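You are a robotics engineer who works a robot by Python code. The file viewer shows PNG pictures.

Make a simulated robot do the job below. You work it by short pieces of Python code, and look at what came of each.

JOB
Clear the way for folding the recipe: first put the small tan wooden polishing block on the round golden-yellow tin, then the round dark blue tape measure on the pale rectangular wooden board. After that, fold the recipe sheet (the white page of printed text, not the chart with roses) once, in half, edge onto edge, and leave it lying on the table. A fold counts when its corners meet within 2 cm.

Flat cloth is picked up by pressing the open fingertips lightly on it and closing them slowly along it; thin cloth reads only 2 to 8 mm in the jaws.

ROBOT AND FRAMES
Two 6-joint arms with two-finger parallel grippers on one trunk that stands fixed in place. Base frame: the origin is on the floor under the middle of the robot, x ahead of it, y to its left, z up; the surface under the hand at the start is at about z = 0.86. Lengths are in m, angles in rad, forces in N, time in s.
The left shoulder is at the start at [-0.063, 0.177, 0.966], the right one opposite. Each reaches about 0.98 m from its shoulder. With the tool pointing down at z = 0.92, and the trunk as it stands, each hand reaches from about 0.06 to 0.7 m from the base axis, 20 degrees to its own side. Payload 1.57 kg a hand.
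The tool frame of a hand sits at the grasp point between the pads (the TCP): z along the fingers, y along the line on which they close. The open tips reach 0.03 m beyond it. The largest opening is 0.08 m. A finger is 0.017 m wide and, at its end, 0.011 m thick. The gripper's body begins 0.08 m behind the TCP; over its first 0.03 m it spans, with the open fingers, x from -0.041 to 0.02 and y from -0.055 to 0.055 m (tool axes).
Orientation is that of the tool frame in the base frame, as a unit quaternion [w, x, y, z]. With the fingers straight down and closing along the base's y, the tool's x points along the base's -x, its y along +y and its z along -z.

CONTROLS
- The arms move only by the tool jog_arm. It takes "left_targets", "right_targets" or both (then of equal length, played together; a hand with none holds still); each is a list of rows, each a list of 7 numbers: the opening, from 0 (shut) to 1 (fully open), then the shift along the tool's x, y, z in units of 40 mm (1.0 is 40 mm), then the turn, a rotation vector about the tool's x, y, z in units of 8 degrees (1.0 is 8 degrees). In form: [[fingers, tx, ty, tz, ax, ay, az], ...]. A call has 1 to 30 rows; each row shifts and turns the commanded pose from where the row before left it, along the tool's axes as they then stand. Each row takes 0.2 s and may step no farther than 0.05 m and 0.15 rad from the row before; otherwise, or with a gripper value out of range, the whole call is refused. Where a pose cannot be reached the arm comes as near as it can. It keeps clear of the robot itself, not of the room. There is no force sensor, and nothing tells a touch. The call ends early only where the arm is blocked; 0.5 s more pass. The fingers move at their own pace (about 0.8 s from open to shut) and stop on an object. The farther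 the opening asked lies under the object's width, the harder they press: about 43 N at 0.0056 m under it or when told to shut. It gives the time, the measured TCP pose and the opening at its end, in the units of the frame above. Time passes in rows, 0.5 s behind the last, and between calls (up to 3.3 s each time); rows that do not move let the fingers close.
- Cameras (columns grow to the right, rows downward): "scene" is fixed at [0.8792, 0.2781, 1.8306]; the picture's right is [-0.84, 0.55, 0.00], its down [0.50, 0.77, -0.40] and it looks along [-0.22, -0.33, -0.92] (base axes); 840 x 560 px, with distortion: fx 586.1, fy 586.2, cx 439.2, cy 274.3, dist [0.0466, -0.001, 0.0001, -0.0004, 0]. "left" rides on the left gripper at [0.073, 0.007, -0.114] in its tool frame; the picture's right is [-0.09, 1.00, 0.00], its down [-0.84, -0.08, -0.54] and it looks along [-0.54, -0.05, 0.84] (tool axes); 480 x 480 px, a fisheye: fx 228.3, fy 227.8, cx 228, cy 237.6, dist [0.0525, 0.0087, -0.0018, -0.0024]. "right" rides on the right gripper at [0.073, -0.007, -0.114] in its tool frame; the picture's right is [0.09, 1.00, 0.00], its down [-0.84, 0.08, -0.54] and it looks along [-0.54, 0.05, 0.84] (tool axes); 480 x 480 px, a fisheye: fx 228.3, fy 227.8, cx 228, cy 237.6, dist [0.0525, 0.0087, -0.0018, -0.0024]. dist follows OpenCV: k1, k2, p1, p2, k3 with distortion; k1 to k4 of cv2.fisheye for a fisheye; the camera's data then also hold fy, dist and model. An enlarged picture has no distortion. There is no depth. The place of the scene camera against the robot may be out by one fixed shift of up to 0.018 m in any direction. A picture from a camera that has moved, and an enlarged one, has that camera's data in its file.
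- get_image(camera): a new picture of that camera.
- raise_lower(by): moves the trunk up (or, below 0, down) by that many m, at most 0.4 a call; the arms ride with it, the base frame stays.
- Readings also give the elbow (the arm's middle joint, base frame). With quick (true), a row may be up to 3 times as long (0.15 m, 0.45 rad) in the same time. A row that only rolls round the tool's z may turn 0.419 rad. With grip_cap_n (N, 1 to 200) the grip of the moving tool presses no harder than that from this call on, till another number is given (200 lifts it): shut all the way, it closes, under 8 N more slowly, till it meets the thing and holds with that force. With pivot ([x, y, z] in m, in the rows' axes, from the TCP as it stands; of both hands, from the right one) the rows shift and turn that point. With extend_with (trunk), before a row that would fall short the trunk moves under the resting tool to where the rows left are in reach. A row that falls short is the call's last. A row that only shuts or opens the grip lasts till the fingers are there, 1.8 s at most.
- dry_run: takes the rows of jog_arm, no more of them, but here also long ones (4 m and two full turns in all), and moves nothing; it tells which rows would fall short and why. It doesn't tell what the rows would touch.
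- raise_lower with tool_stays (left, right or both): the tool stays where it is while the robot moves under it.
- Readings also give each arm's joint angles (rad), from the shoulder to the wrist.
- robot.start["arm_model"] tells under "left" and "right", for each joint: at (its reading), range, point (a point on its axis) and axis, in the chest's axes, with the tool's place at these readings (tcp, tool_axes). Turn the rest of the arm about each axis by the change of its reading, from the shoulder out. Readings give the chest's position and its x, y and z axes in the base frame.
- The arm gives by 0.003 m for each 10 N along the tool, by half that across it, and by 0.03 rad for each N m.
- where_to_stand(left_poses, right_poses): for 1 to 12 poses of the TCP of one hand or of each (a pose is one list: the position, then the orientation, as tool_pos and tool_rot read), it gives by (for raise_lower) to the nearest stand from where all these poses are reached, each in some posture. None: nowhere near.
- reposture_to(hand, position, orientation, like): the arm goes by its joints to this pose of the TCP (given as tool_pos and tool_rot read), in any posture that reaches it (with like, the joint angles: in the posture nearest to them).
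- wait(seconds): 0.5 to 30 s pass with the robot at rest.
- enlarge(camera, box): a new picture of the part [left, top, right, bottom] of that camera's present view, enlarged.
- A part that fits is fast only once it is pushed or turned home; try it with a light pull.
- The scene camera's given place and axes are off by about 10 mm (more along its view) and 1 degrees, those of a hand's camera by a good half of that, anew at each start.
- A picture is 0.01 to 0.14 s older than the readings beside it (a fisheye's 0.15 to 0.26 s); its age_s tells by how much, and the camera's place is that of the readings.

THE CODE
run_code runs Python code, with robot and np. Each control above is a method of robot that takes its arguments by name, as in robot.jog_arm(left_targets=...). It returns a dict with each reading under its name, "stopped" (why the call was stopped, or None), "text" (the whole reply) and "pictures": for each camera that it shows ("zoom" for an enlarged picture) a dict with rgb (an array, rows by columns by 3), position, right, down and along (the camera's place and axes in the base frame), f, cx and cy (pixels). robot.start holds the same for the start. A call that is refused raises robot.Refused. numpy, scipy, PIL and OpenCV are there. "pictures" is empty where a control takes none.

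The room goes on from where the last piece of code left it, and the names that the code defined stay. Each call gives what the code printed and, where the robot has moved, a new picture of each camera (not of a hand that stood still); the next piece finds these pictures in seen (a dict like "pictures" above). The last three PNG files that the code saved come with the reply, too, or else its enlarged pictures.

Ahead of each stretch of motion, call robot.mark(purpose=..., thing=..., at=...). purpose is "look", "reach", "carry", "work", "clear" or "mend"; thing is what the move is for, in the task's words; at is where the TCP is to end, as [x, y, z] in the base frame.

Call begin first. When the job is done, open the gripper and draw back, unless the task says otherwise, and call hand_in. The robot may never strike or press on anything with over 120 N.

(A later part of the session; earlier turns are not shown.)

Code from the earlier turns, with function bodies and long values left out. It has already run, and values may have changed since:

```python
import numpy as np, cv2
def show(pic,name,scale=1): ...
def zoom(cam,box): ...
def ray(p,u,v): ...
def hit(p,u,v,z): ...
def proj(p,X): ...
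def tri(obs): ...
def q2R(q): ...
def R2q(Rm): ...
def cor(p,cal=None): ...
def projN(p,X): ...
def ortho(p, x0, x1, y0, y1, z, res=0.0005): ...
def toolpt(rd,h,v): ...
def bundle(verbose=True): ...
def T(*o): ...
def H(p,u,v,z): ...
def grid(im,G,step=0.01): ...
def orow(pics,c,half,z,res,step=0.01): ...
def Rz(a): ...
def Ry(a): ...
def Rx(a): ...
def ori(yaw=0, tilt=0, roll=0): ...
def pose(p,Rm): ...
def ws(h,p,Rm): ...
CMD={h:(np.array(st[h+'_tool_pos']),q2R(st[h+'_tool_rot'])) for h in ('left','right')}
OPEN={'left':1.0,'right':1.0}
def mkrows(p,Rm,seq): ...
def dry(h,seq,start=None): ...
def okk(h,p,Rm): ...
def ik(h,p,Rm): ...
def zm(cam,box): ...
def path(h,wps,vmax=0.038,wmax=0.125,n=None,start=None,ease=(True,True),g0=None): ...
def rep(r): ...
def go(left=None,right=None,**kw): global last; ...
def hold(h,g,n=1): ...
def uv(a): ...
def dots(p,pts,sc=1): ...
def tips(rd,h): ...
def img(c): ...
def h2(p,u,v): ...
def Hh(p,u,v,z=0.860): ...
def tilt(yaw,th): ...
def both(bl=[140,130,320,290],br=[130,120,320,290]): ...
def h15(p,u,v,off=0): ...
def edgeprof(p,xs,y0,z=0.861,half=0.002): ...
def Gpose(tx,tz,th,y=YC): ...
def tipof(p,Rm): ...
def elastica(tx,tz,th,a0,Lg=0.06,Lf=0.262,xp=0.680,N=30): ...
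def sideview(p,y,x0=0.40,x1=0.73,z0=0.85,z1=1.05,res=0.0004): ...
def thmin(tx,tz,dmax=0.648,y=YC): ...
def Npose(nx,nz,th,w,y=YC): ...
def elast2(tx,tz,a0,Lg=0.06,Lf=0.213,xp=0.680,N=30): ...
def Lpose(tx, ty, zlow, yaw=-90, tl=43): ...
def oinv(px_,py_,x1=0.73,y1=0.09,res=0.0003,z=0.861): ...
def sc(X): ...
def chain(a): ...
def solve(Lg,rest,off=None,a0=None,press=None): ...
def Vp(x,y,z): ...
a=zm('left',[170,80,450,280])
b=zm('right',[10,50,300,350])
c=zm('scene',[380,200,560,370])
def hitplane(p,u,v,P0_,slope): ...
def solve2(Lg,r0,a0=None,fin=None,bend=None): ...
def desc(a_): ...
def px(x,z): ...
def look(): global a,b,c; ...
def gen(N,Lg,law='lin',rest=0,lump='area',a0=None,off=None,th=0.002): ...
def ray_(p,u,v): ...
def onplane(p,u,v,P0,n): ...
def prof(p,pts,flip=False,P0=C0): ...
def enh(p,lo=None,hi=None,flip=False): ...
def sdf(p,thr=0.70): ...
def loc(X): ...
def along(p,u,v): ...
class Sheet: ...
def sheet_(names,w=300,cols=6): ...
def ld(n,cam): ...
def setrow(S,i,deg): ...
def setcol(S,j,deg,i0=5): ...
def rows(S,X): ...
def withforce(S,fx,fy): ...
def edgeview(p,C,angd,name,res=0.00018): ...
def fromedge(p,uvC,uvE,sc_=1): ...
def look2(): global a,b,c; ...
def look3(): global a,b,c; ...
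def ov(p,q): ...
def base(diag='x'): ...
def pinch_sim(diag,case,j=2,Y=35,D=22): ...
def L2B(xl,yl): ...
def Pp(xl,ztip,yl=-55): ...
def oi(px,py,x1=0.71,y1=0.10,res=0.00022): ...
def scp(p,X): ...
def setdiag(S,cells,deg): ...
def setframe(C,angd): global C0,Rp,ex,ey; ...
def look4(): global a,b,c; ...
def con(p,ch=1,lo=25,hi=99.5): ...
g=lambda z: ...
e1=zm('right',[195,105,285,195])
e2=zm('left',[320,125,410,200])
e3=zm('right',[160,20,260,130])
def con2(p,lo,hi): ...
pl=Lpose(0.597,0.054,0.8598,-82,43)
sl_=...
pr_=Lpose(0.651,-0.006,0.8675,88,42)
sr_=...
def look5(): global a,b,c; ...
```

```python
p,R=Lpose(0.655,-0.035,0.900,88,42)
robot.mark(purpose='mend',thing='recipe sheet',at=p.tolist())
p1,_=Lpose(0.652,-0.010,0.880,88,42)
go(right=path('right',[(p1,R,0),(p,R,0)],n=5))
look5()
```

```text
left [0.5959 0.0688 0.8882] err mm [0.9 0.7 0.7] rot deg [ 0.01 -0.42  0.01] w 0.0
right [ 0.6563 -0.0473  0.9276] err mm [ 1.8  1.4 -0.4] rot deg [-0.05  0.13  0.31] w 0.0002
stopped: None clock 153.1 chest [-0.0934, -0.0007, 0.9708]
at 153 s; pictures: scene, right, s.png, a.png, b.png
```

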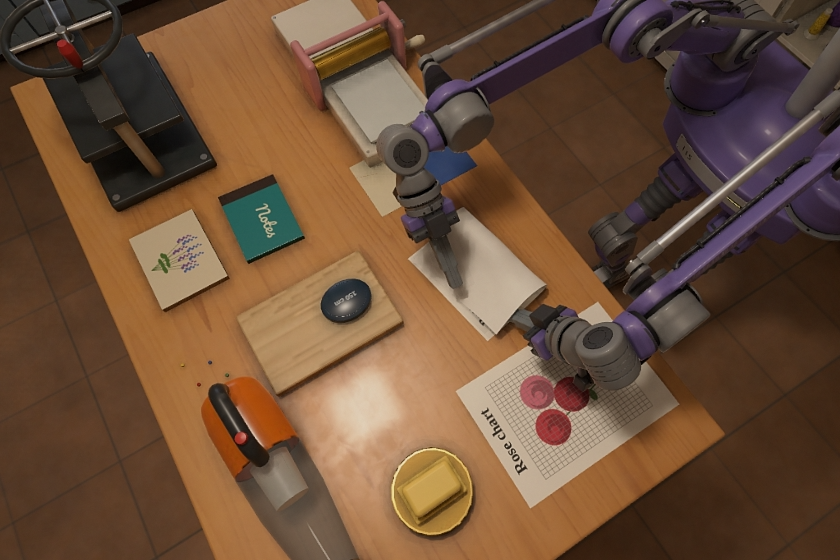

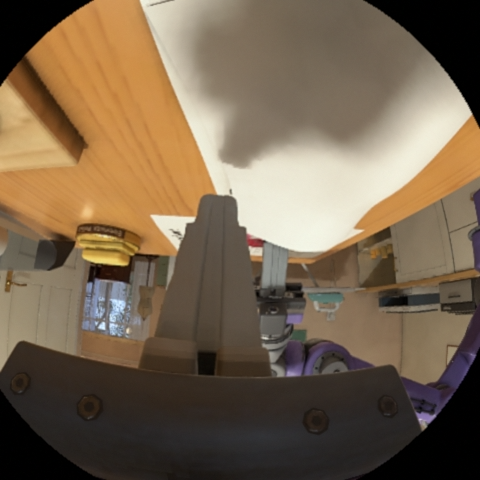

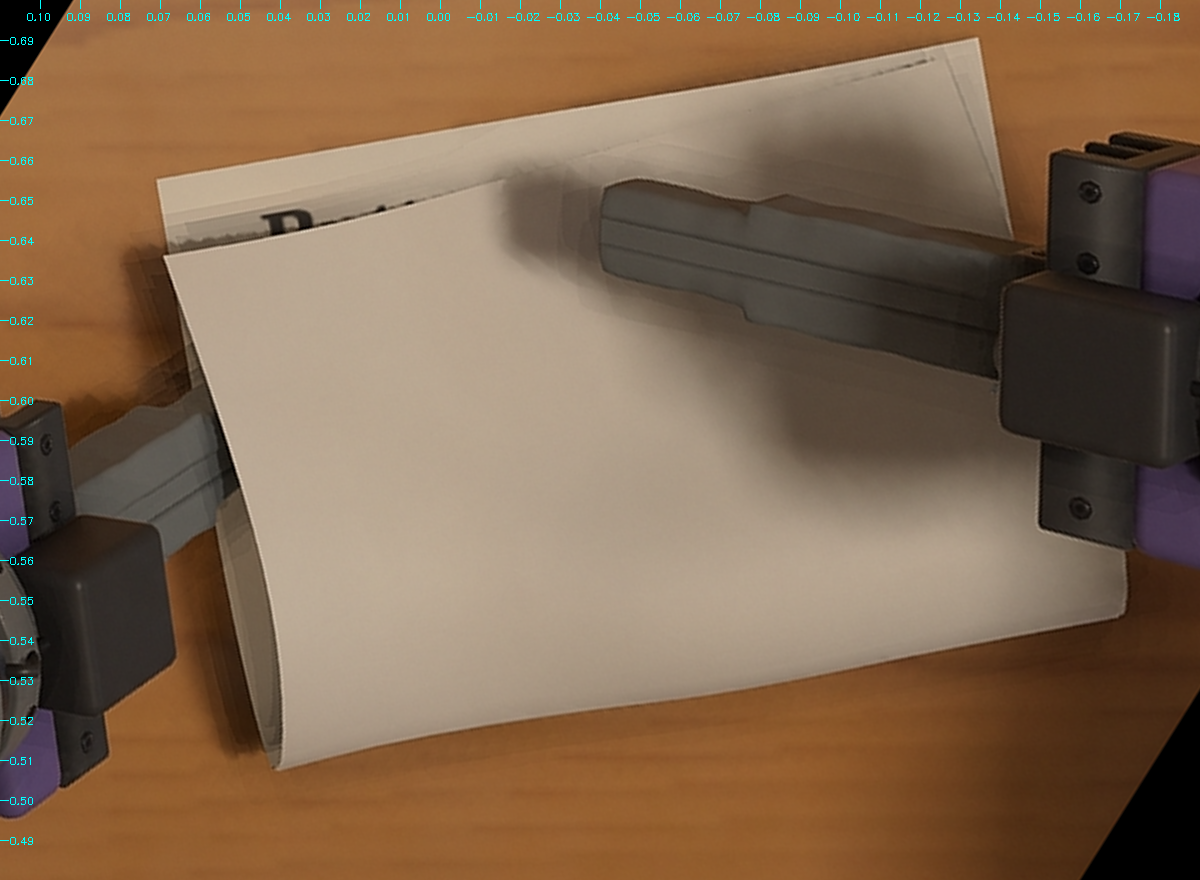

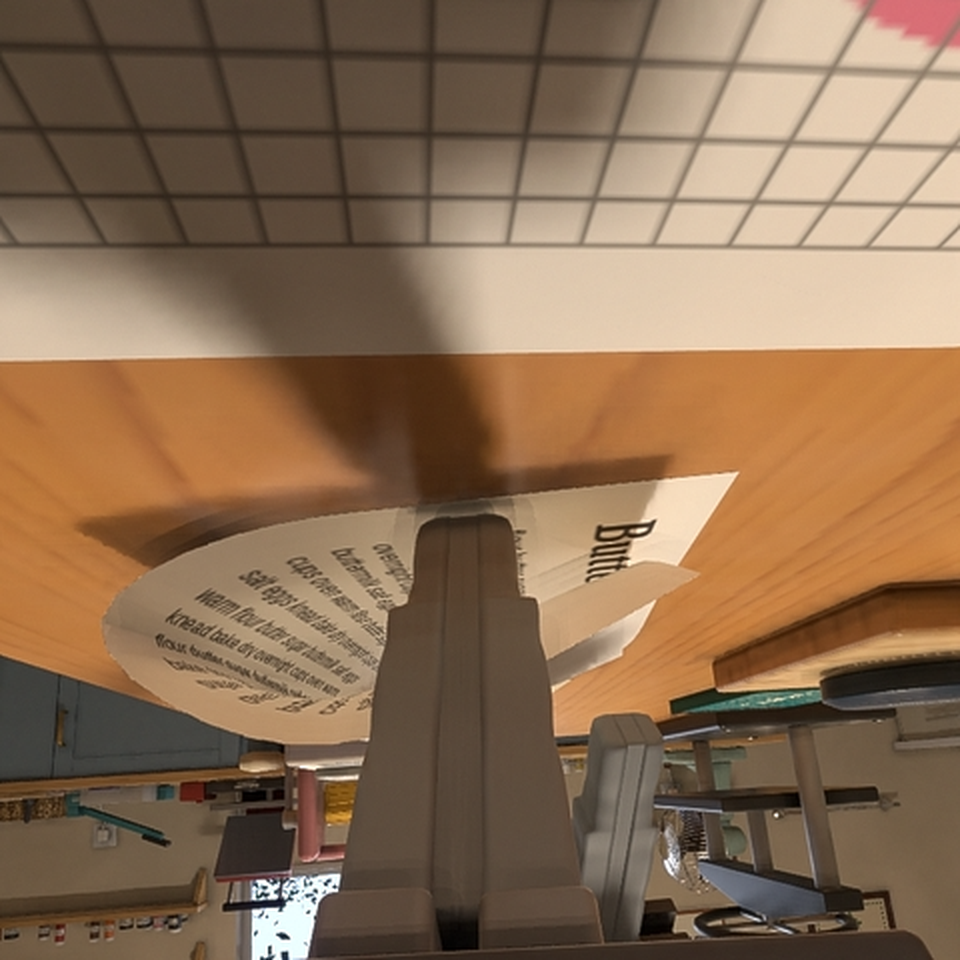

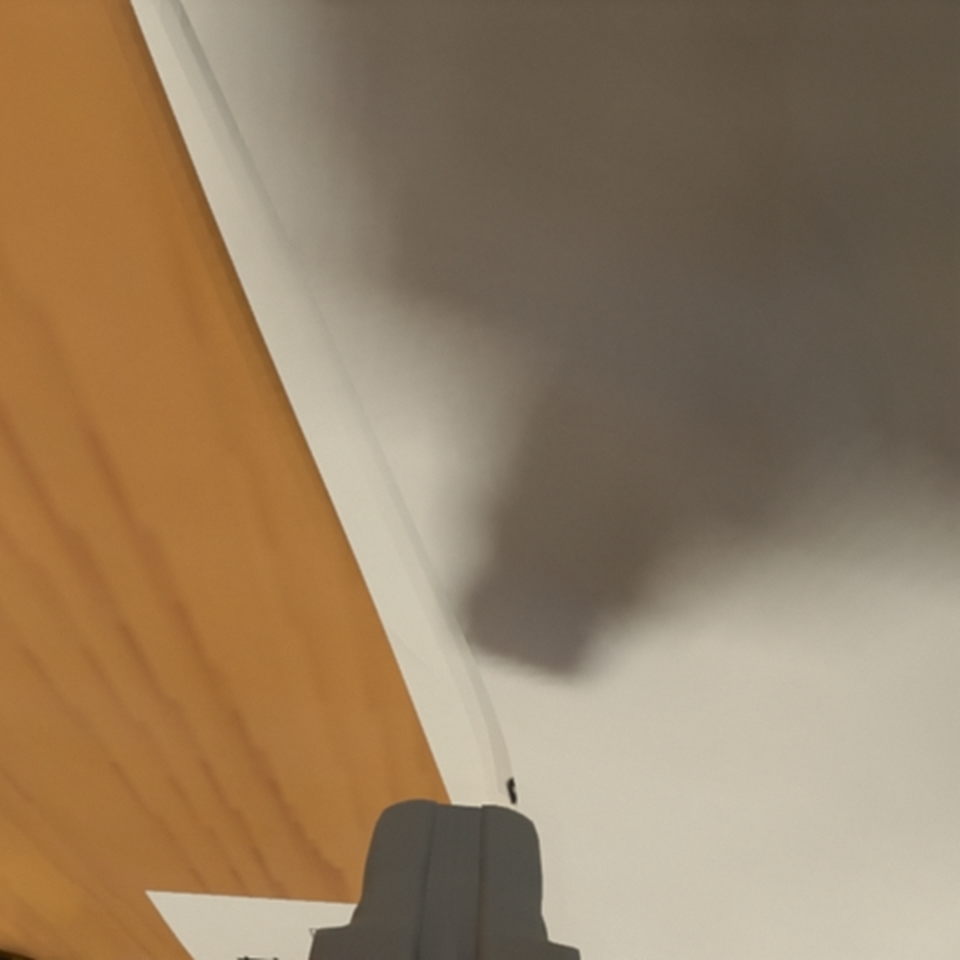

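```python
def enh(im,lo=2,hi=98):
    g=im.astype(np.float32).mean(2);bl=cv2.GaussianBlur(g,(0,0),25);d=(g-bl);d=np.clip(128+d*12,0,255).astype(np.uint8);return np.dstack([d]*3)
c2=zm('scene',[405,245,505,345])
from PIL import Image
Image.fromarray(np.hstack([cv2.resize(c2['rgb'].astype(np.uint8),(800,800)),cv2.resize(enh(c2['rgb']),(800,800))])).save('e1.png')
b2=zm('right',[170,110,270,210])
Image.fromarray(np.hstack([cv2.resize(b2['rgb'].astype(np.uint8),(800,800)),cv2.resize(enh(b2['rgb']),(800,800))])).save('e2.png')
a2=zm('left',[230,150,330,250])
Image.fromarray(np.hstack([cv2.resize(a2['rgb'].astype(np.uint8),(800,800)),cv2.resize(enh(a2['rgb']),(800,800))])).save('e3.png')
```

```text
at 153 s; pictures: e1.png, e2.png, e3.png
```

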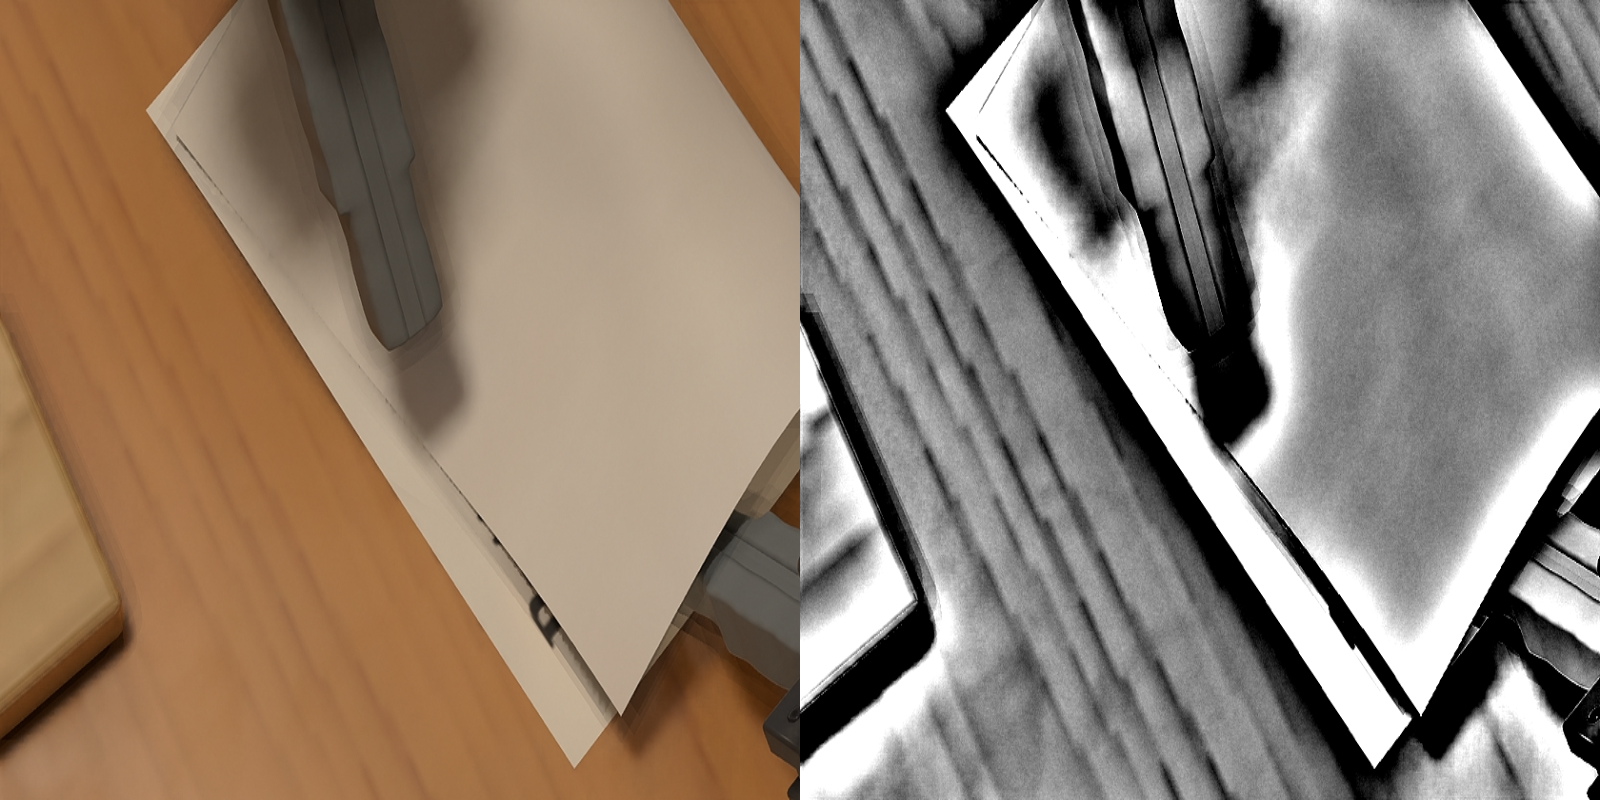

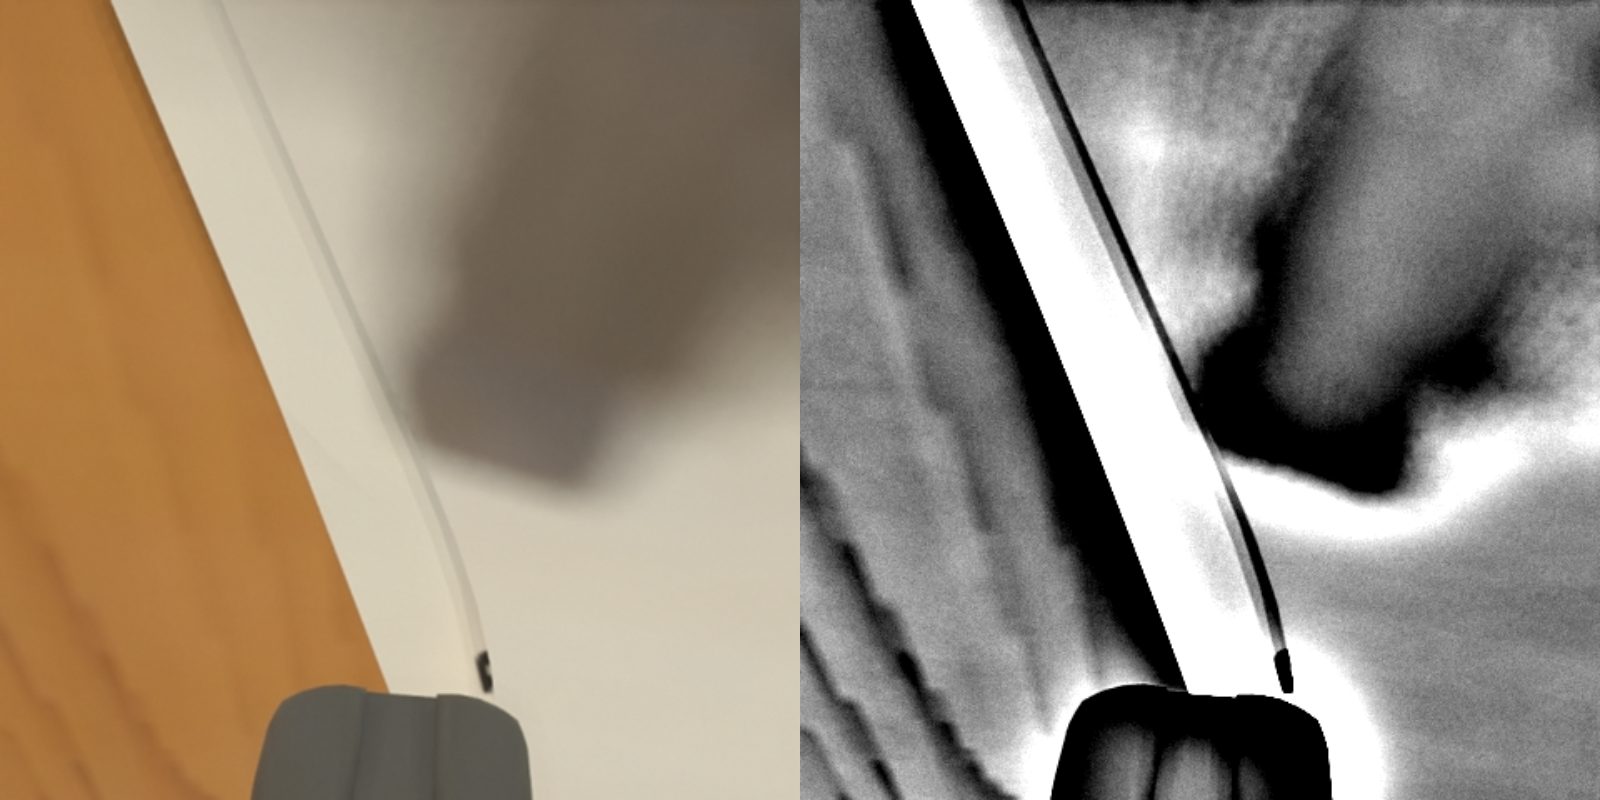

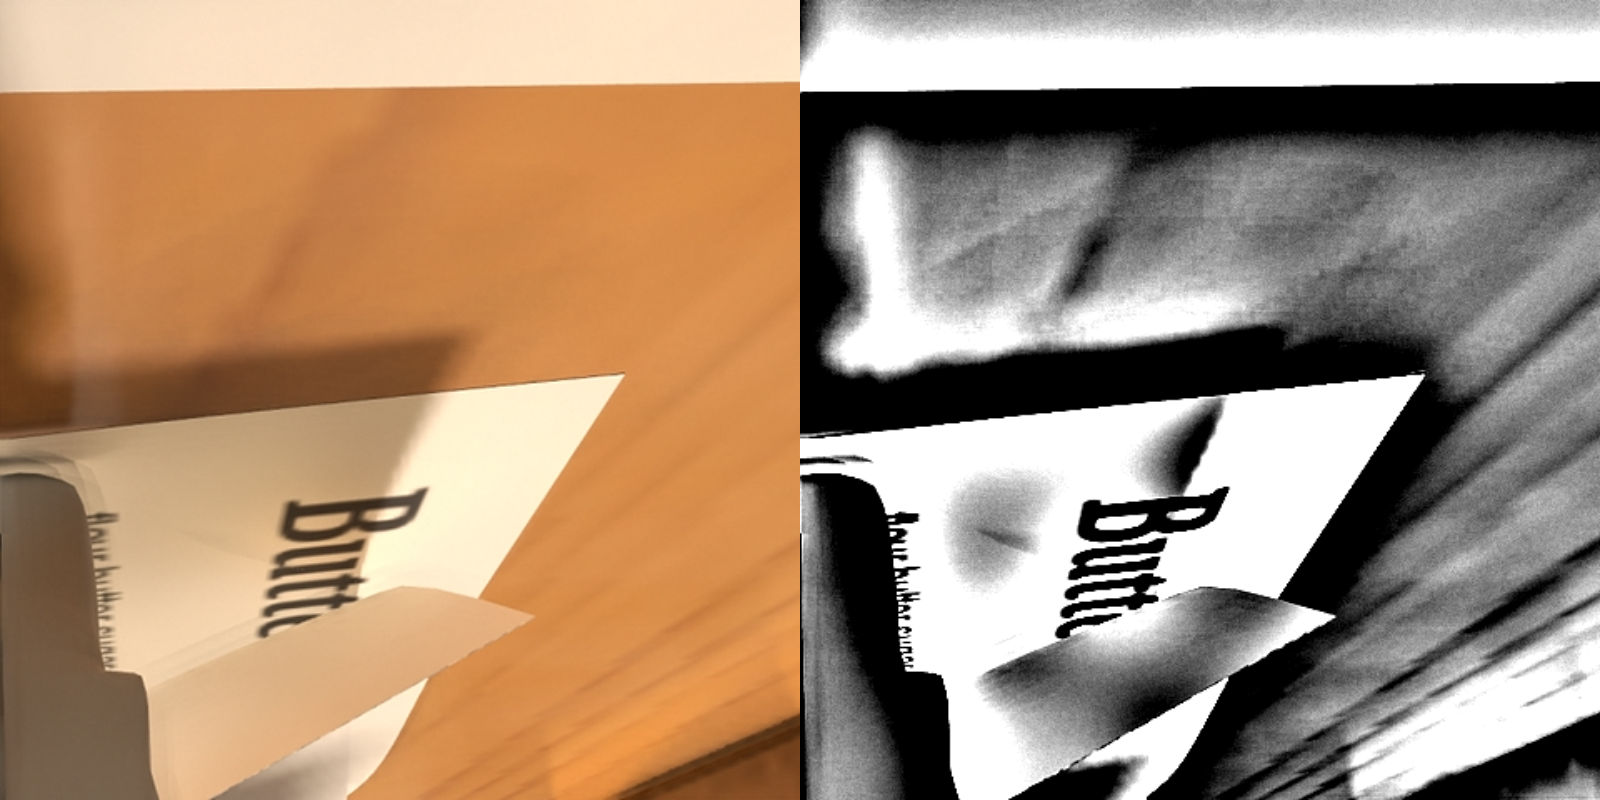

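```python
p0,R0=Lpose(0.597,0.054,0.8630,-82,43)
p1,_=Lpose(0.595,0.068,0.8635,-82,43)
p2,_=Lpose(0.593,0.088,0.870,-82,43)
pv=np.array([0.600,0.140,0.945]);RL=ori(-90,43)
robot.mark(purpose='clear',thing='recipe sheet',at=pv.tolist())
s1=path('left',[(p0,R0,0),(p1,R0,0),(p2,R0,0)],n=8,ease=(True,False))
s2=path('left',[(pv,RL,0)],n=6,start=(p2,R0))
go(left=s1+s2)
look5()
```

```text
left [0.6004 0.1398 0.9459] err mm [ 0.4 -0.2  0.9] rot deg [ 0.21 -0.03 -0.08] w 0.0
right [ 0.6564 -0.0471  0.9274] err mm [ 1.9  1.6 -0.6] rot deg [-0.08  0.25  0.45] w 0.0002
stopped: None clock 156.1 chest [-0.0933, -0.0007, 0.9708]
at 156 s; pictures: scene, left, s.png, a.png, b.png
```

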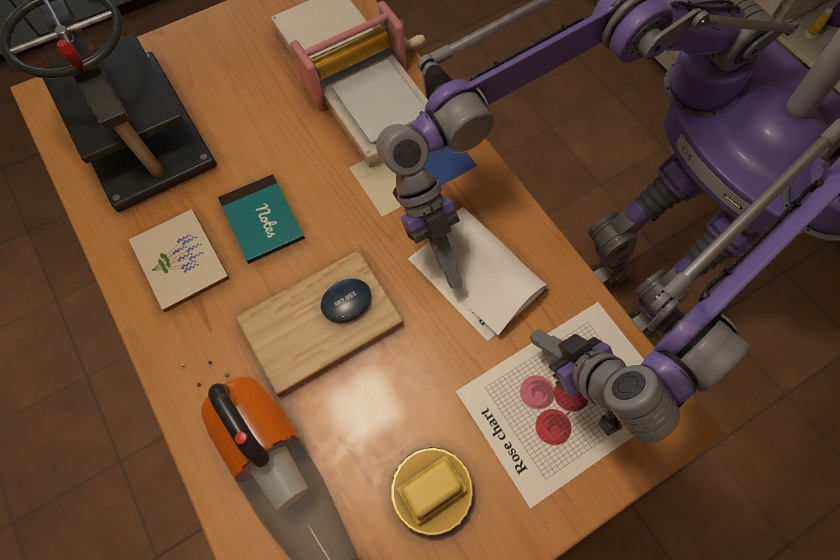

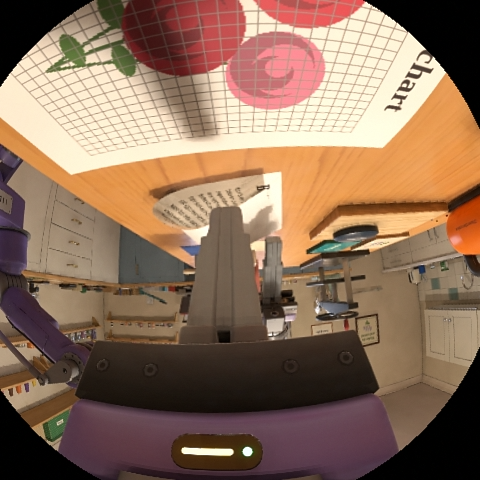

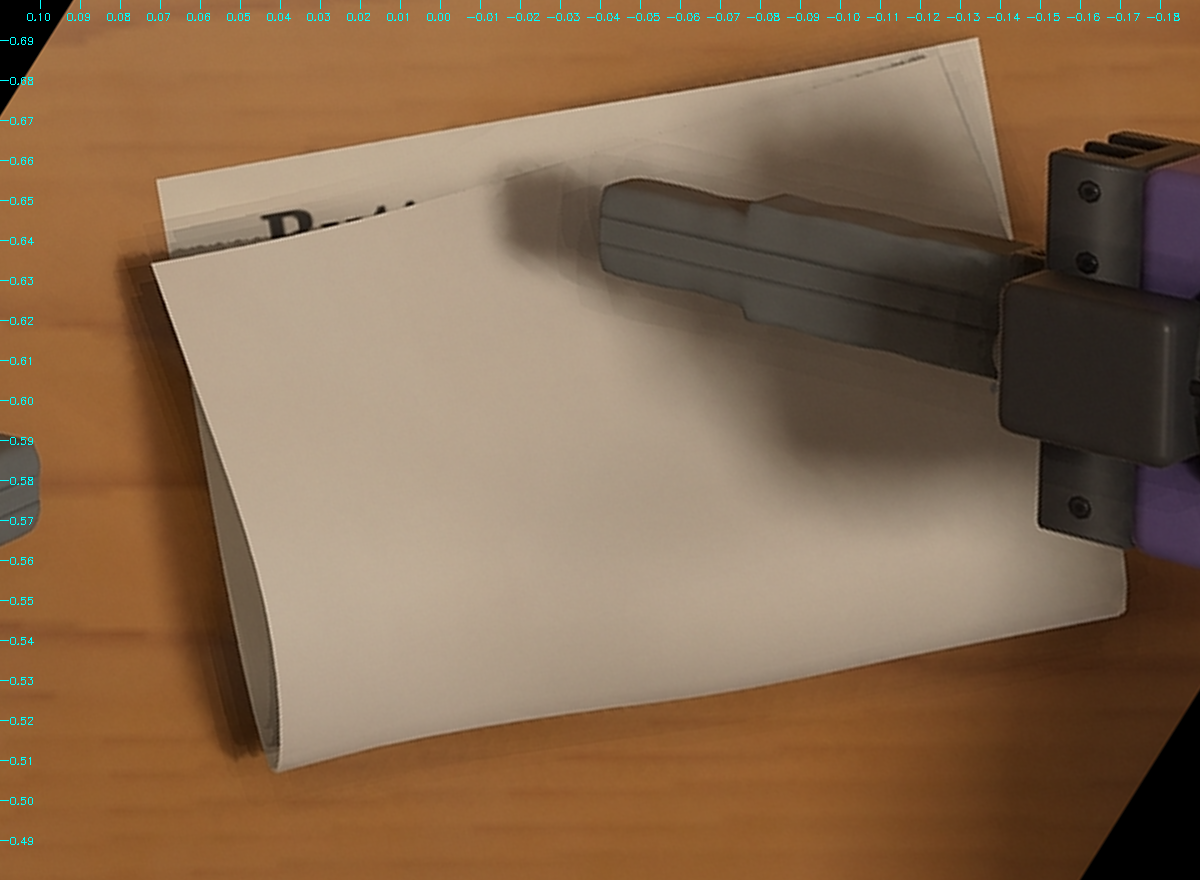

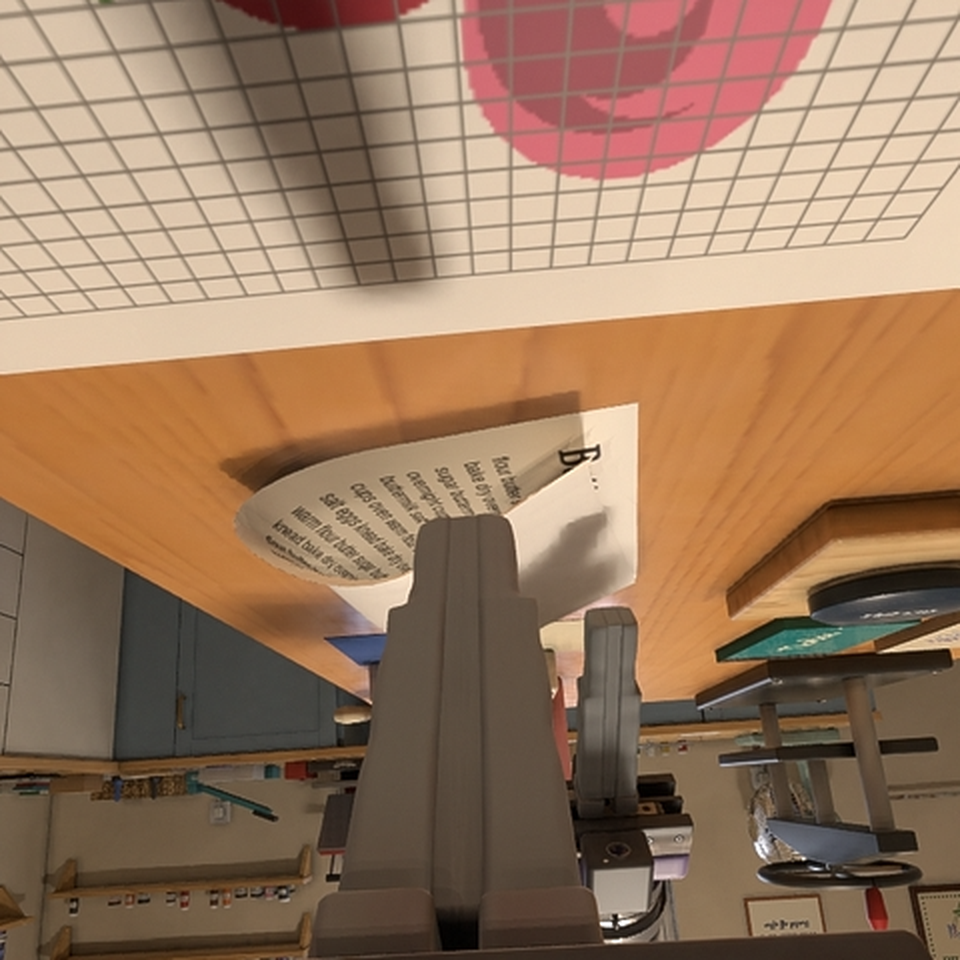

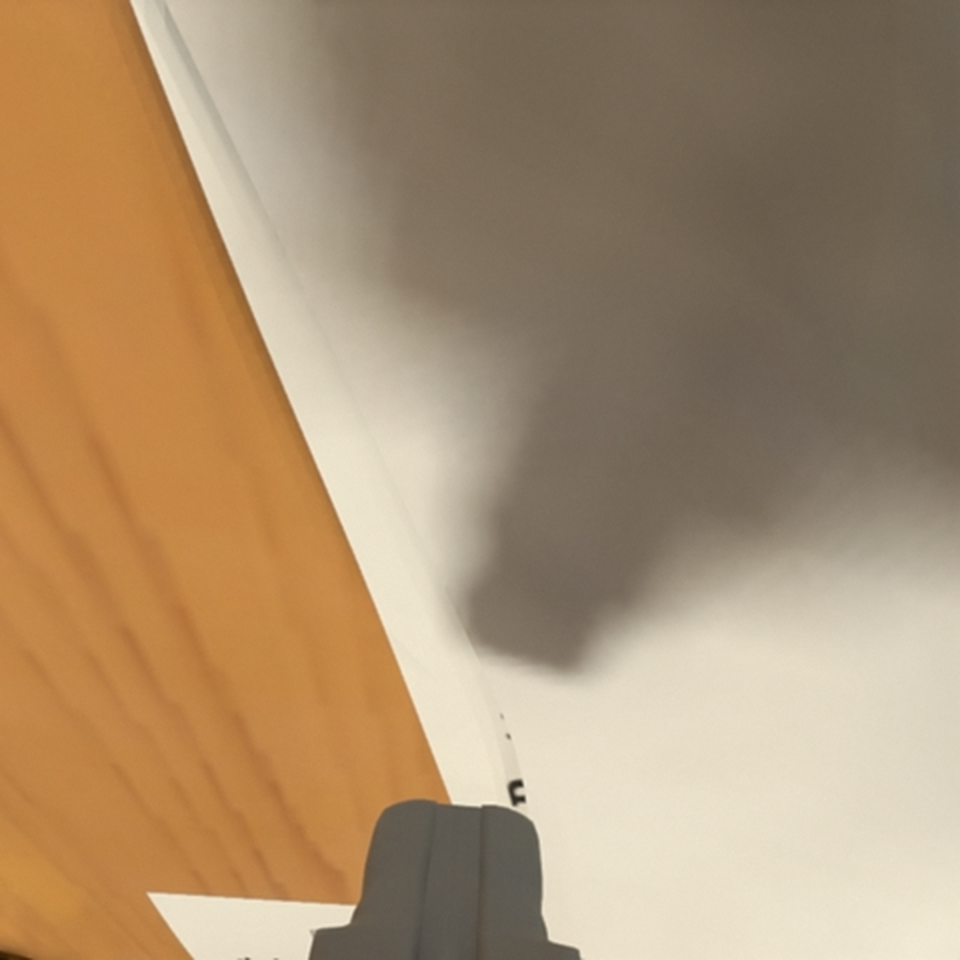

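```python
def o2X(px,py): return np.array([0.70-py*0.00025,0.11-px*0.00025,0.861])
Cc=T(scp(c,o2X(157,179)),h2(a,638,402));Bb=T(scp(c,o2X(152,264)),h2(a,600,457))
print(Cc,Bb)
a2=zm('left',[230,150,310,230]);show(a2,'a2.png',2)
c2=zm('scene',[460,300,520,360]);show(c2,'c2.png',2)
c3=zm('scene',[400,230,450,280]);show(c3,'c3.png',2)
```

```text
(array([0.6559, 0.071 , 0.8608]), [0.0007, 0.0007]) (array([0.6404, 0.0769, 0.8817]), [0.0011, 0.0011])
at 156 s; pictures: a2.png, c2.png, c3.png
```

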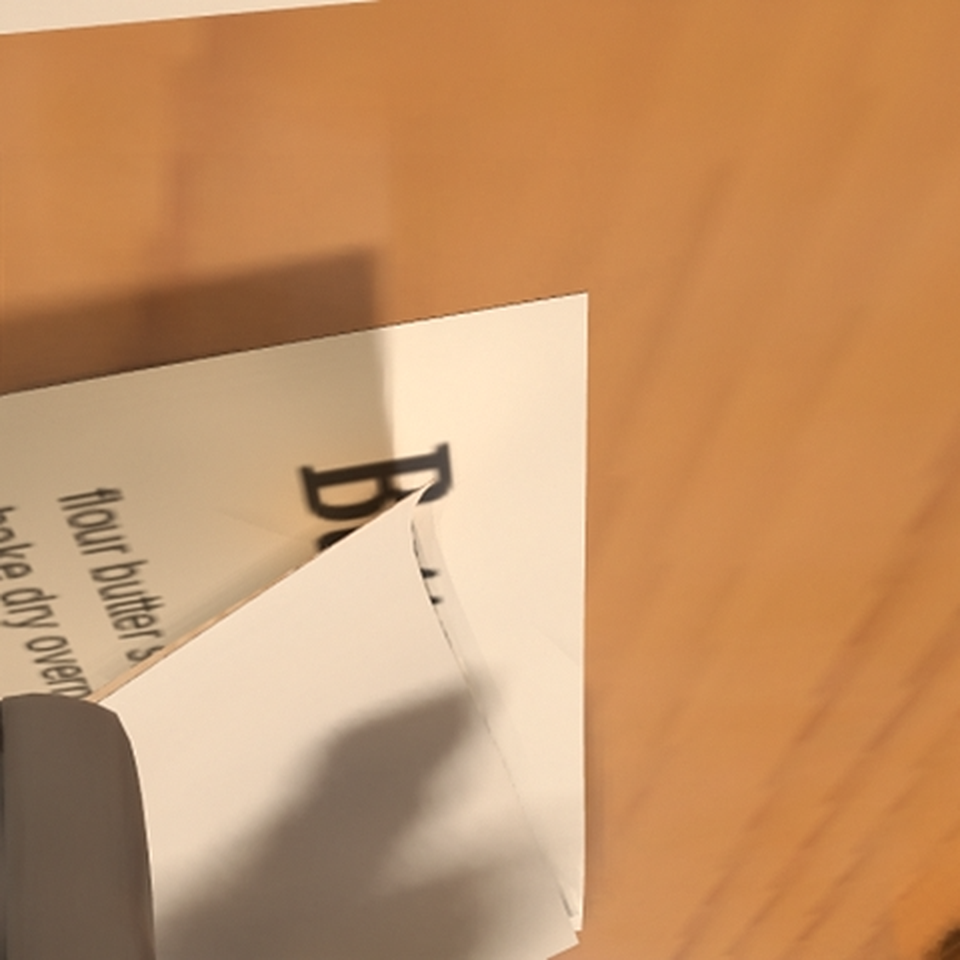

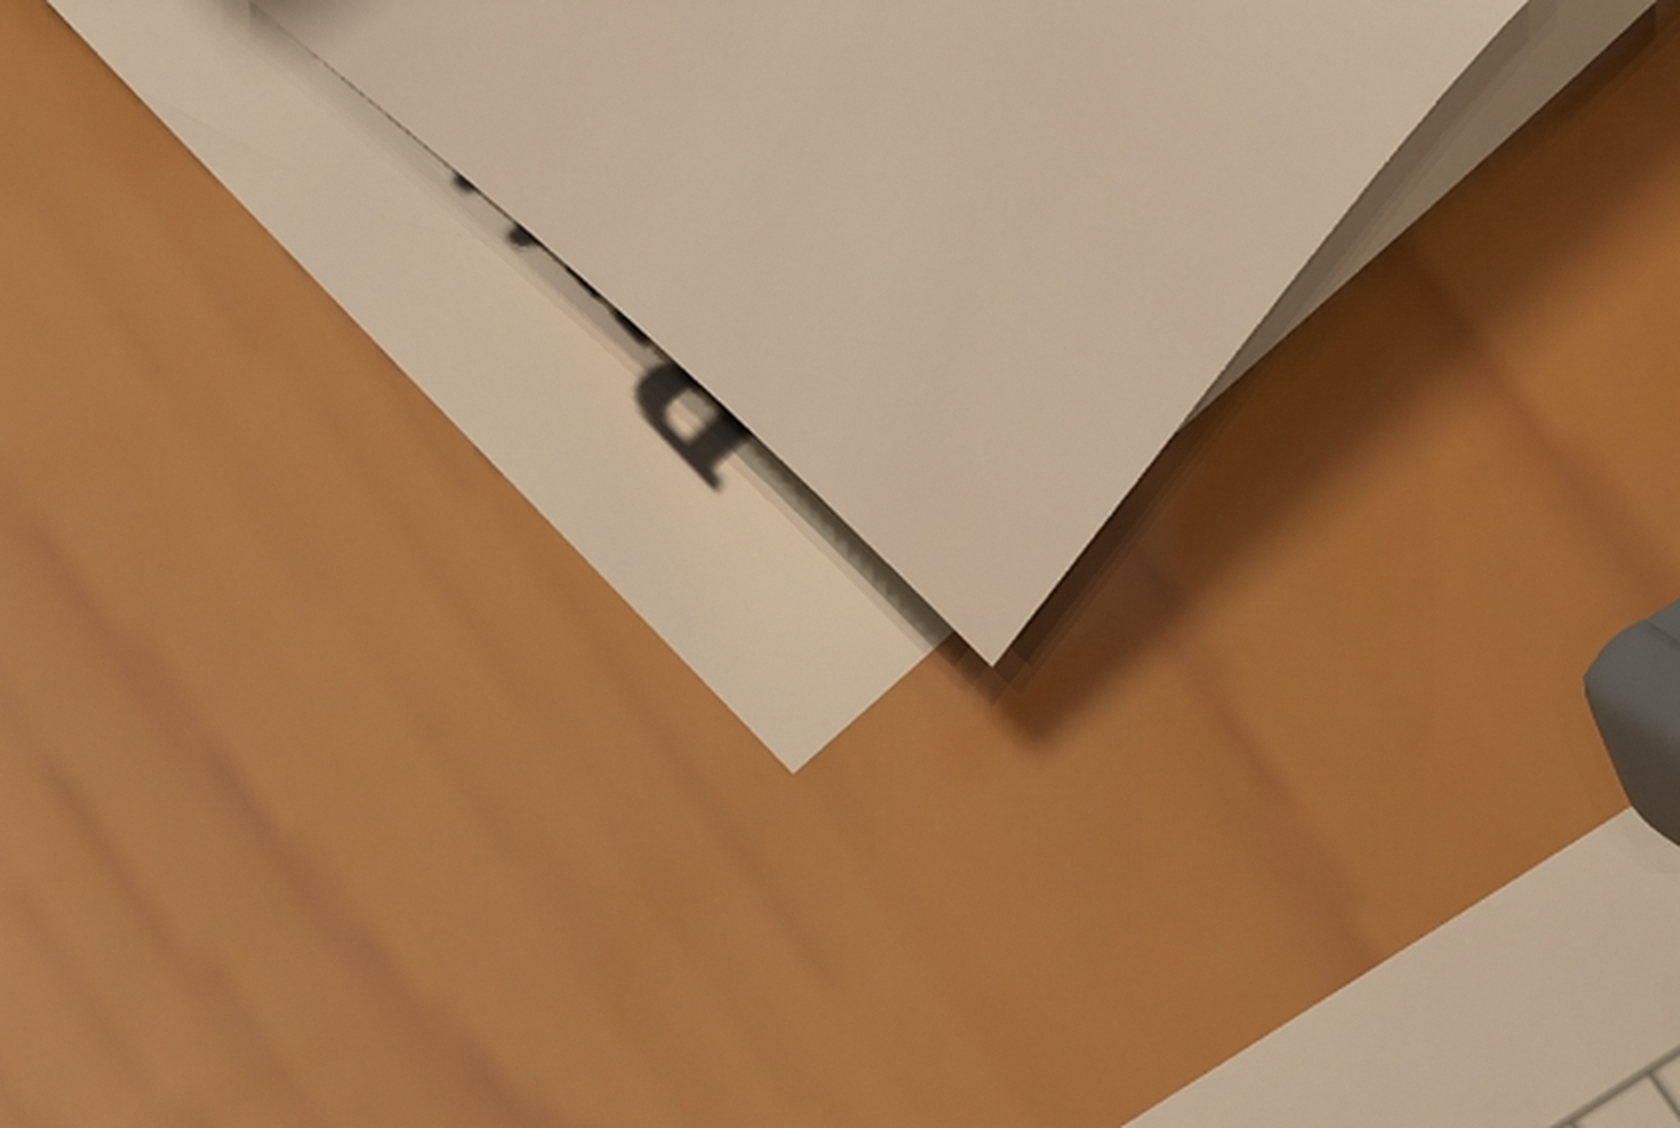

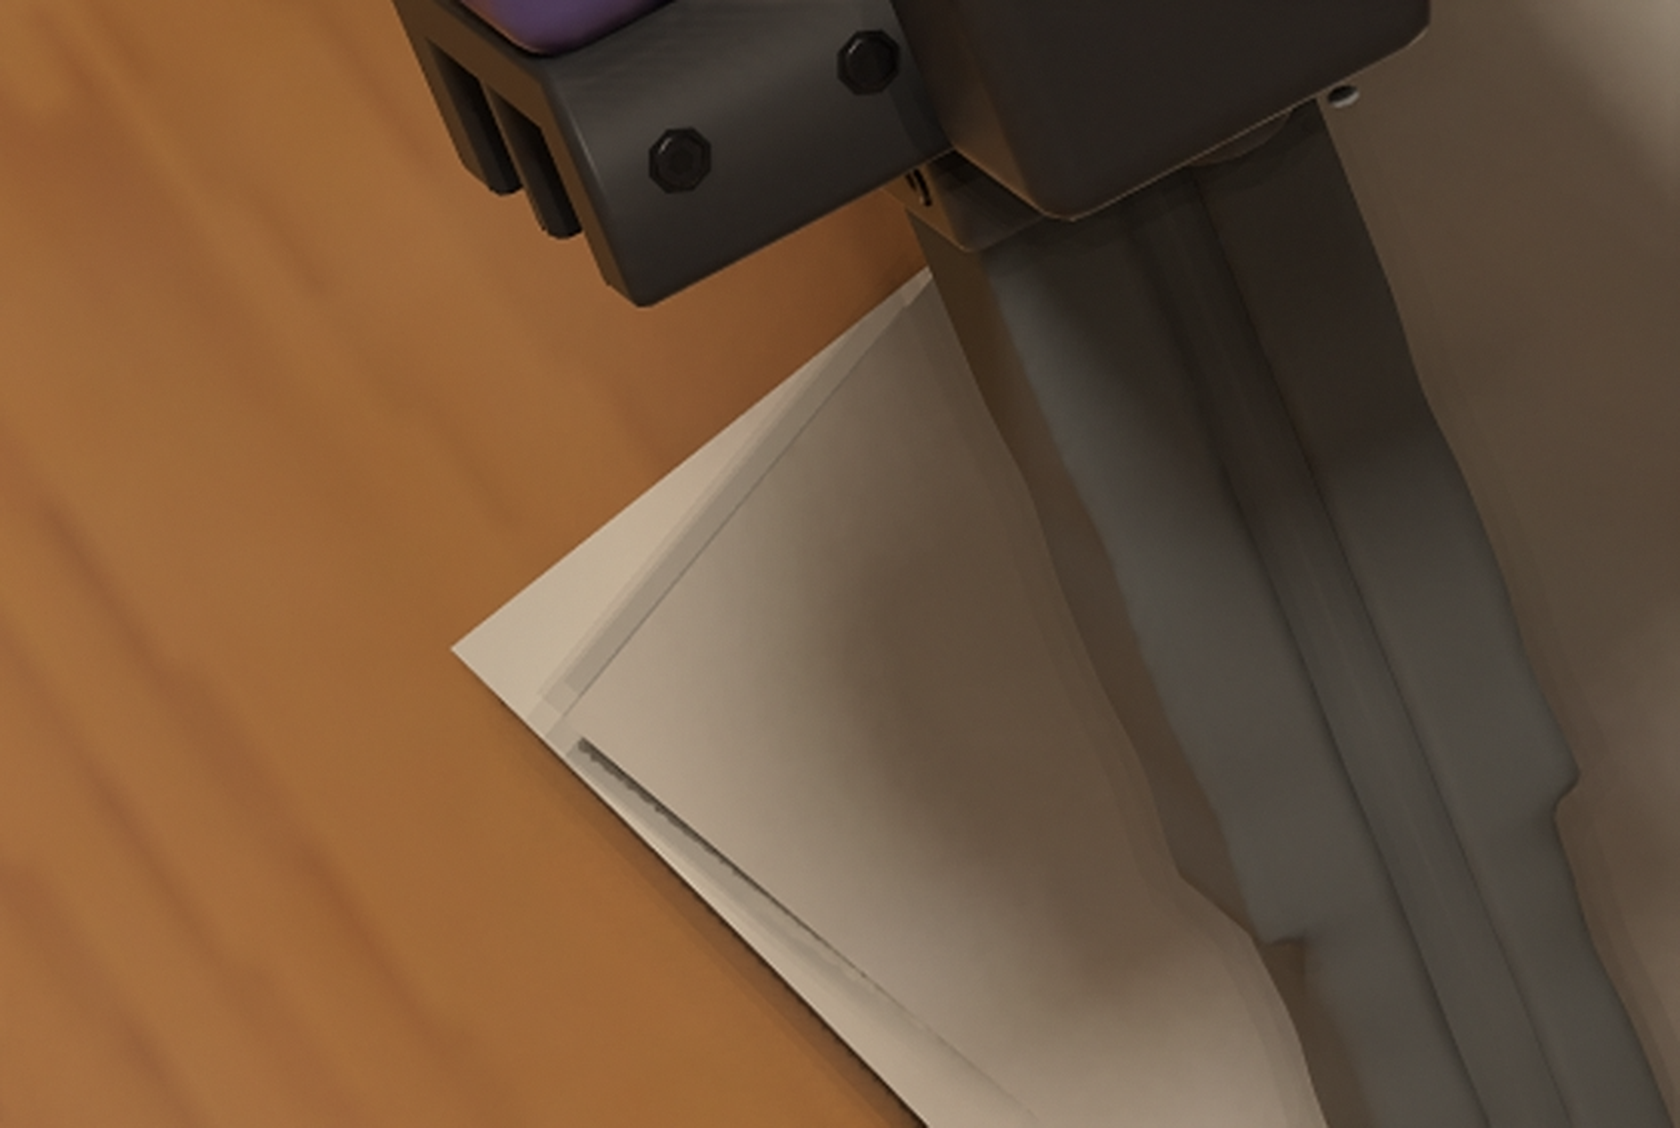

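```python
am=robot.start['arm_model']['left']
for j in (am['joints'] if 'joints' in am else am): print(j if not isinstance(j,str) else (j,am[j]))
print(last.keys())
print(last['left_joints'] if 'left_joints' in last else [ (k,last[k]) for k in last if 'joint' in k])
for yaw in (-90,-75,-60,-45):
    for tl in (50,60,65):
        for roll in (90,-90):
            print(yaw,tl,roll,ik('left',[0.632,0.085,0.895],ori(yaw,tl,roll)))
setframe((0.6559,0.071),9.7)
im=edgeview(a,np.array([0.6559,0.071,0.8608]),9.7,'now');Image.fromarray(im).save('ev.png')
```

```text
('at', [-0.06894, 0.27035, 0.0, 1.02067, -0.01117, 1.4104, 0.06964])
('range', [[-2.25147, 2.25147], [-0.90757, 1.46608], [0.0, 0.0], [0.48869, 2.9147], [-2.86234, 2.86234], [-2.00713, 2.00713], [-3.00197, 3.00197]])
('point', [[0.03, 0.1766, -0.1619], [0.03, 0.1766, 0.0], [0.0574, 0.1747, 0.0992], [0.1215, 0.1702, 0.3307], [0.3909, 0.1517, 0.4963], [0.4906, 0.1448, 0.4963], [0.5011, 0.1448, 0.4322]])
('axis', [[0.0, 0.0, 1.0], [0.0, 0.0, 0.0], [0.0, 0.0, 0.0], [0.0, 0.0, 0.0], [-0.9976, 0.0689, 0.0], [0.0688, 0.9976, 0.0111], [-0.1601, 0.0001, 0.9871]])
('slides', [False, False, False, False, False, False, False])
('tcp', [0.5259, 0.1448, 0.2792])
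('tool_axes', [[-0.9871, 0.0002, -0.1601], [0.0002, 1.0, 0.0], [0.1601, -0.0001, -0.9871]])
dict_keys(['stopped', 'text', 'clock', 'left_tool_pos', 'left_tool_rot', 'left_width', 'left_joint angles', 'left_elbow', 'right_tool_pos', 'right_tool_rot', 'right_width', 'right_joint angles', 'right_elbow', "left joints allow a turn about the tool's z of", 'trunk travel left (down, up)', 'chest position', 'chest axes', 'pictures'])
[('left_joint angles', [0.178, 0.716, 0.0, 1.614, 0.761, 1.573, -1.81]), ('right_joint angles', [0.026, 0.902, 0.0, 1.487, 0.742, 1.45, -1.674]), ("left joints allow a turn about the tool's z of", [1.047, -4.712])]
-90 50 90 [0.114 0.885 0.    1.688 0.883 1.556 2.945 0.607]
-90 50 -90 [ 0.114  0.885  0.     1.688  0.883  1.556 -0.196  0.607]
-90 60 90 [0.145 0.934 0.    1.744 1.054 1.617 2.93  0.606]
-90 60 -90 [ 0.145  0.934  0.     1.744  1.054  1.617 -0.211  0.606]
-90 65 90 [0.157 0.963 0.    1.773 1.139 1.646 2.93  0.607]
-90 65 -90 [ 0.157  0.963  0.     1.773  1.139  1.646 -0.212  0.607]
-75 50 90 [0.113 0.736 0.    1.829 0.906 1.356 3.112 0.564]
-75 50 -90 [ 0.113  0.736  0.     1.829  0.906  1.356 -0.029  0.564]
-75 60 90 [0.146 0.773 0.    1.906 1.087 1.393 3.059 0.557]
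-75 60 -90 [ 0.146  0.773  0.     1.906  1.087  1.393 -0.082  0.557]
-75 65 90 [0.159 0.797 0.    1.944 1.176 1.413 3.039 0.555]
-75 65 -90 [ 0.159  0.797  0.     1.944  1.176  1.413 -0.103  0.555]
-60 50 90 [ 0.092  0.618  0.     1.934  0.888  1.14  -2.984  0.522]
-60 50 -90 [0.092 0.618 0.    1.934 0.888 1.14  0.158 0.522]
-60 60 90 [ 0.125  0.647  0.     2.027  1.087  1.148 -3.083  0.509]
-60 60 -90 [0.125 0.647 0.    2.027 1.087 1.148 0.058 0.509]
-60 65 90 [ 0.138  0.669  0.     2.073  1.185  1.157 -3.128  0.504]
-60 65 -90 [0.138 0.669 0.    2.073 1.185 1.157 0.014 0.504]
-45 50 90 [ 0.05   0.526  0.     2.012  0.808  0.915 -2.749  0.486]
-45 50 -90 [0.05  0.526 0.    2.012 0.808 0.915 0.392 0.486]
-45 60 90 [ 0.079  0.549  0.     2.118  1.034  0.884 -2.904  0.467]
-45 60 -90 [0.079 0.549 0.    2.118 1.034 0.884 0.237 0.467]
-45 65 90 [ 0.091  0.57   0.     2.171  1.149  0.878 -2.982  0.46 ]
-45 65 -90 [0.091 0.57  0.    2.171 1.149 0.878 0.159 0.46 ]
at 156 s; pictures: ev.png
```

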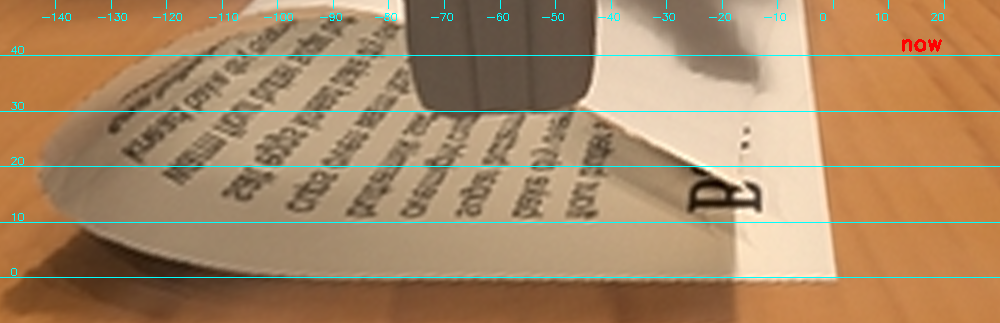

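```python
def curve3d(opts,p,poly):
    poly=np.array(poly,float)/2-.25;tt=np.linspace(0,1,200)[:,None]
    dense=np.vstack([poly[i]*(1-tt)+poly[i+1]*tt for i in range(len(poly)-1)])
    o=cor(c)['position'];out=[]
    for px,py in opts:
        X0=o2X(px,py);zs=np.arange(0.855,0.925,0.0002);Xs=o+(X0-o)*((zs-o[2])/(X0[2]-o[2]))[:,None]
        u=projN(cor(p),Xs);d=np.linalg.norm(u[:,None]-dense[None],axis=2).min(1);i=d.argmin();out.append(Xs[i]);print((px,py),Xs[i].round(4),'loc',(loc(Xs[i])*1000).round(1) if np.abs(loc(Xs[i])).max()<1 else loc(Xs[i]),round(d[i],2))
    return np.array(out)
LE=curve3d([(152,264),(170,318),(191,378),(225,465),(255,550),(270,610),(277,660),(279,720)],a,[(600,457),(513,508),(460,543),(412,570),(370,582),(330,585),(290,575),(255,555),(235,525)])
FE=curve3d([(152,264),(220,250),(285,237),(350,222),(415,206),(490,184),(560,163),(760,108)],a2,[(433,483),(418,500),(412,530),(420,565),(437,605),(485,715),(570,910)])
```

```text
(152, 264) [0.6395 0.0766 0.8822] loc [-15.2555   8.2446  21.2   ] 0.08
(170, 318) [0.6276 0.0732 0.887 ] loc [-27.5451   6.95    26.    ] 0.11
(191, 378) [0.6145 0.0693 0.8922] loc [-41.1191   5.2754  31.2   ] 0.06
(225, 465) [0.596  0.063  0.9004] loc [-60.416    2.1761  39.4   ] 0.12
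(255, 550) [0.5777 0.0573 0.9068] loc [-79.3576  -0.3139  45.8   ] 0.07
(270, 610) [0.564  0.0541 0.9084] loc [-93.4255  -1.1338  47.4   ] 0.04
(277, 660) [0.5519 0.0523 0.9078] loc [-105.6584   -0.8812   46.8   ] 0.05
(279, 720) [0.5354 0.0504 0.9018] loc [-122.2832   -0.0313   40.8   ] 0.04
(152, 264) [0.6393 0.0764 0.8814] loc [-15.4881   8.1099  20.4   ] 0.48
(220, 250) [0.6411 0.0583 0.875 ] loc [-16.7714 -10.0617  14.    ] 0.04
(285, 237) [0.6447 0.0427 0.8768] loc [-15.7913 -26.0193  15.8   ] 0.03
(350, 222) [0.6537 0.0325 0.8984] loc [ -8.6146 -37.6234  37.4   ] 0.06
(415, 206) [0.6585 0.0179 0.902 ] loc [ -6.4221 -52.8081  41.    ] 1.86
(490, 184) [ 0.6624 -0.0018  0.8962] loc [ -5.9094 -72.8883  35.2   ] 1.8
(560, 163) [ 0.6662 -0.0204  0.8908] loc [ -5.291  -91.8565  29.8   ] 1.32
(760, 108) [ 0.6761 -0.0747  0.8752] loc [  -4.6478 -147.0226   14.2   ] 4.25
at 156 s; pictures: none, as the robot has not moved
```

```python
RG=ori(-80,65,-110)
print(RG.round(3))
tipG=L2B(-42,-15) if False else None
Eg=np.array([0.6135,0.0690,0.8926])   # flap's left edge at the grip
din=np.array([np.cos(np.radians(-80)),np.sin(np.radians(-80)),-0.22]);din/=np.linalg.norm(din)
tipG=Eg+0.020*din;PG=tipG-0.03*RG[:,2]
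PRE=PG-0.034*din
print(tipG,PG,PRE,ik('left',PG,RG),ik('left',PRE,RG))
sl=path('left',[(PRE+[0,0.004,0.006],ori(-82,60,-85),0.25),(PRE,RG,0.25)])
pp,Rr=Lpose(0.675,-0.013,0.8594,88,42);ph,_=Lpose(0.675,-0.015,0.872,88,42)
sr=path('right',[(ph,Rr,0),(pp,Rr,0)],n=len(sl))
print(len(sl))
robot.mark(purpose='mend',thing='recipe sheet',at=PRE.tolist())
go(left=sl,right=sr)
c=zm('scene',[390,195,580,365]);show(grid(*ortho(c,0.48,0.70,-0.19,0.11,0.861,0.00025)),'s.png')
a=zm('left',[130,120,330,320]);show(a,'a.png',2)
```

```text
[[-0.9   -0.406  0.157]
 [-0.306  0.332 -0.893]
 [ 0.31  -0.852 -0.423]]
[0.6169 0.0498 0.8883] [0.6122 0.0765 0.901 ] [0.6064 0.1092 0.9083] [0.153 0.778 0.    1.941 1.166 1.486 0.213 0.551] [0.205 0.768 0.    1.928 1.168 1.534 0.192 0.552]
19
left [0.607  0.1098 0.9101] err mm [0.6 0.6 1.8] rot deg [-0.09 -0.11  0.04] w 0.0201
right [ 0.6749 -0.0256  0.889 ] err mm [0.4 1.1 1.6] rot deg [-0.05  0.13  0.31] w 0.0002
stopped: None clock 160.2 chest [-0.0935, -0.0007, 0.9708]
at 160 s; pictures: scene, right, left, s.png, a.png
```

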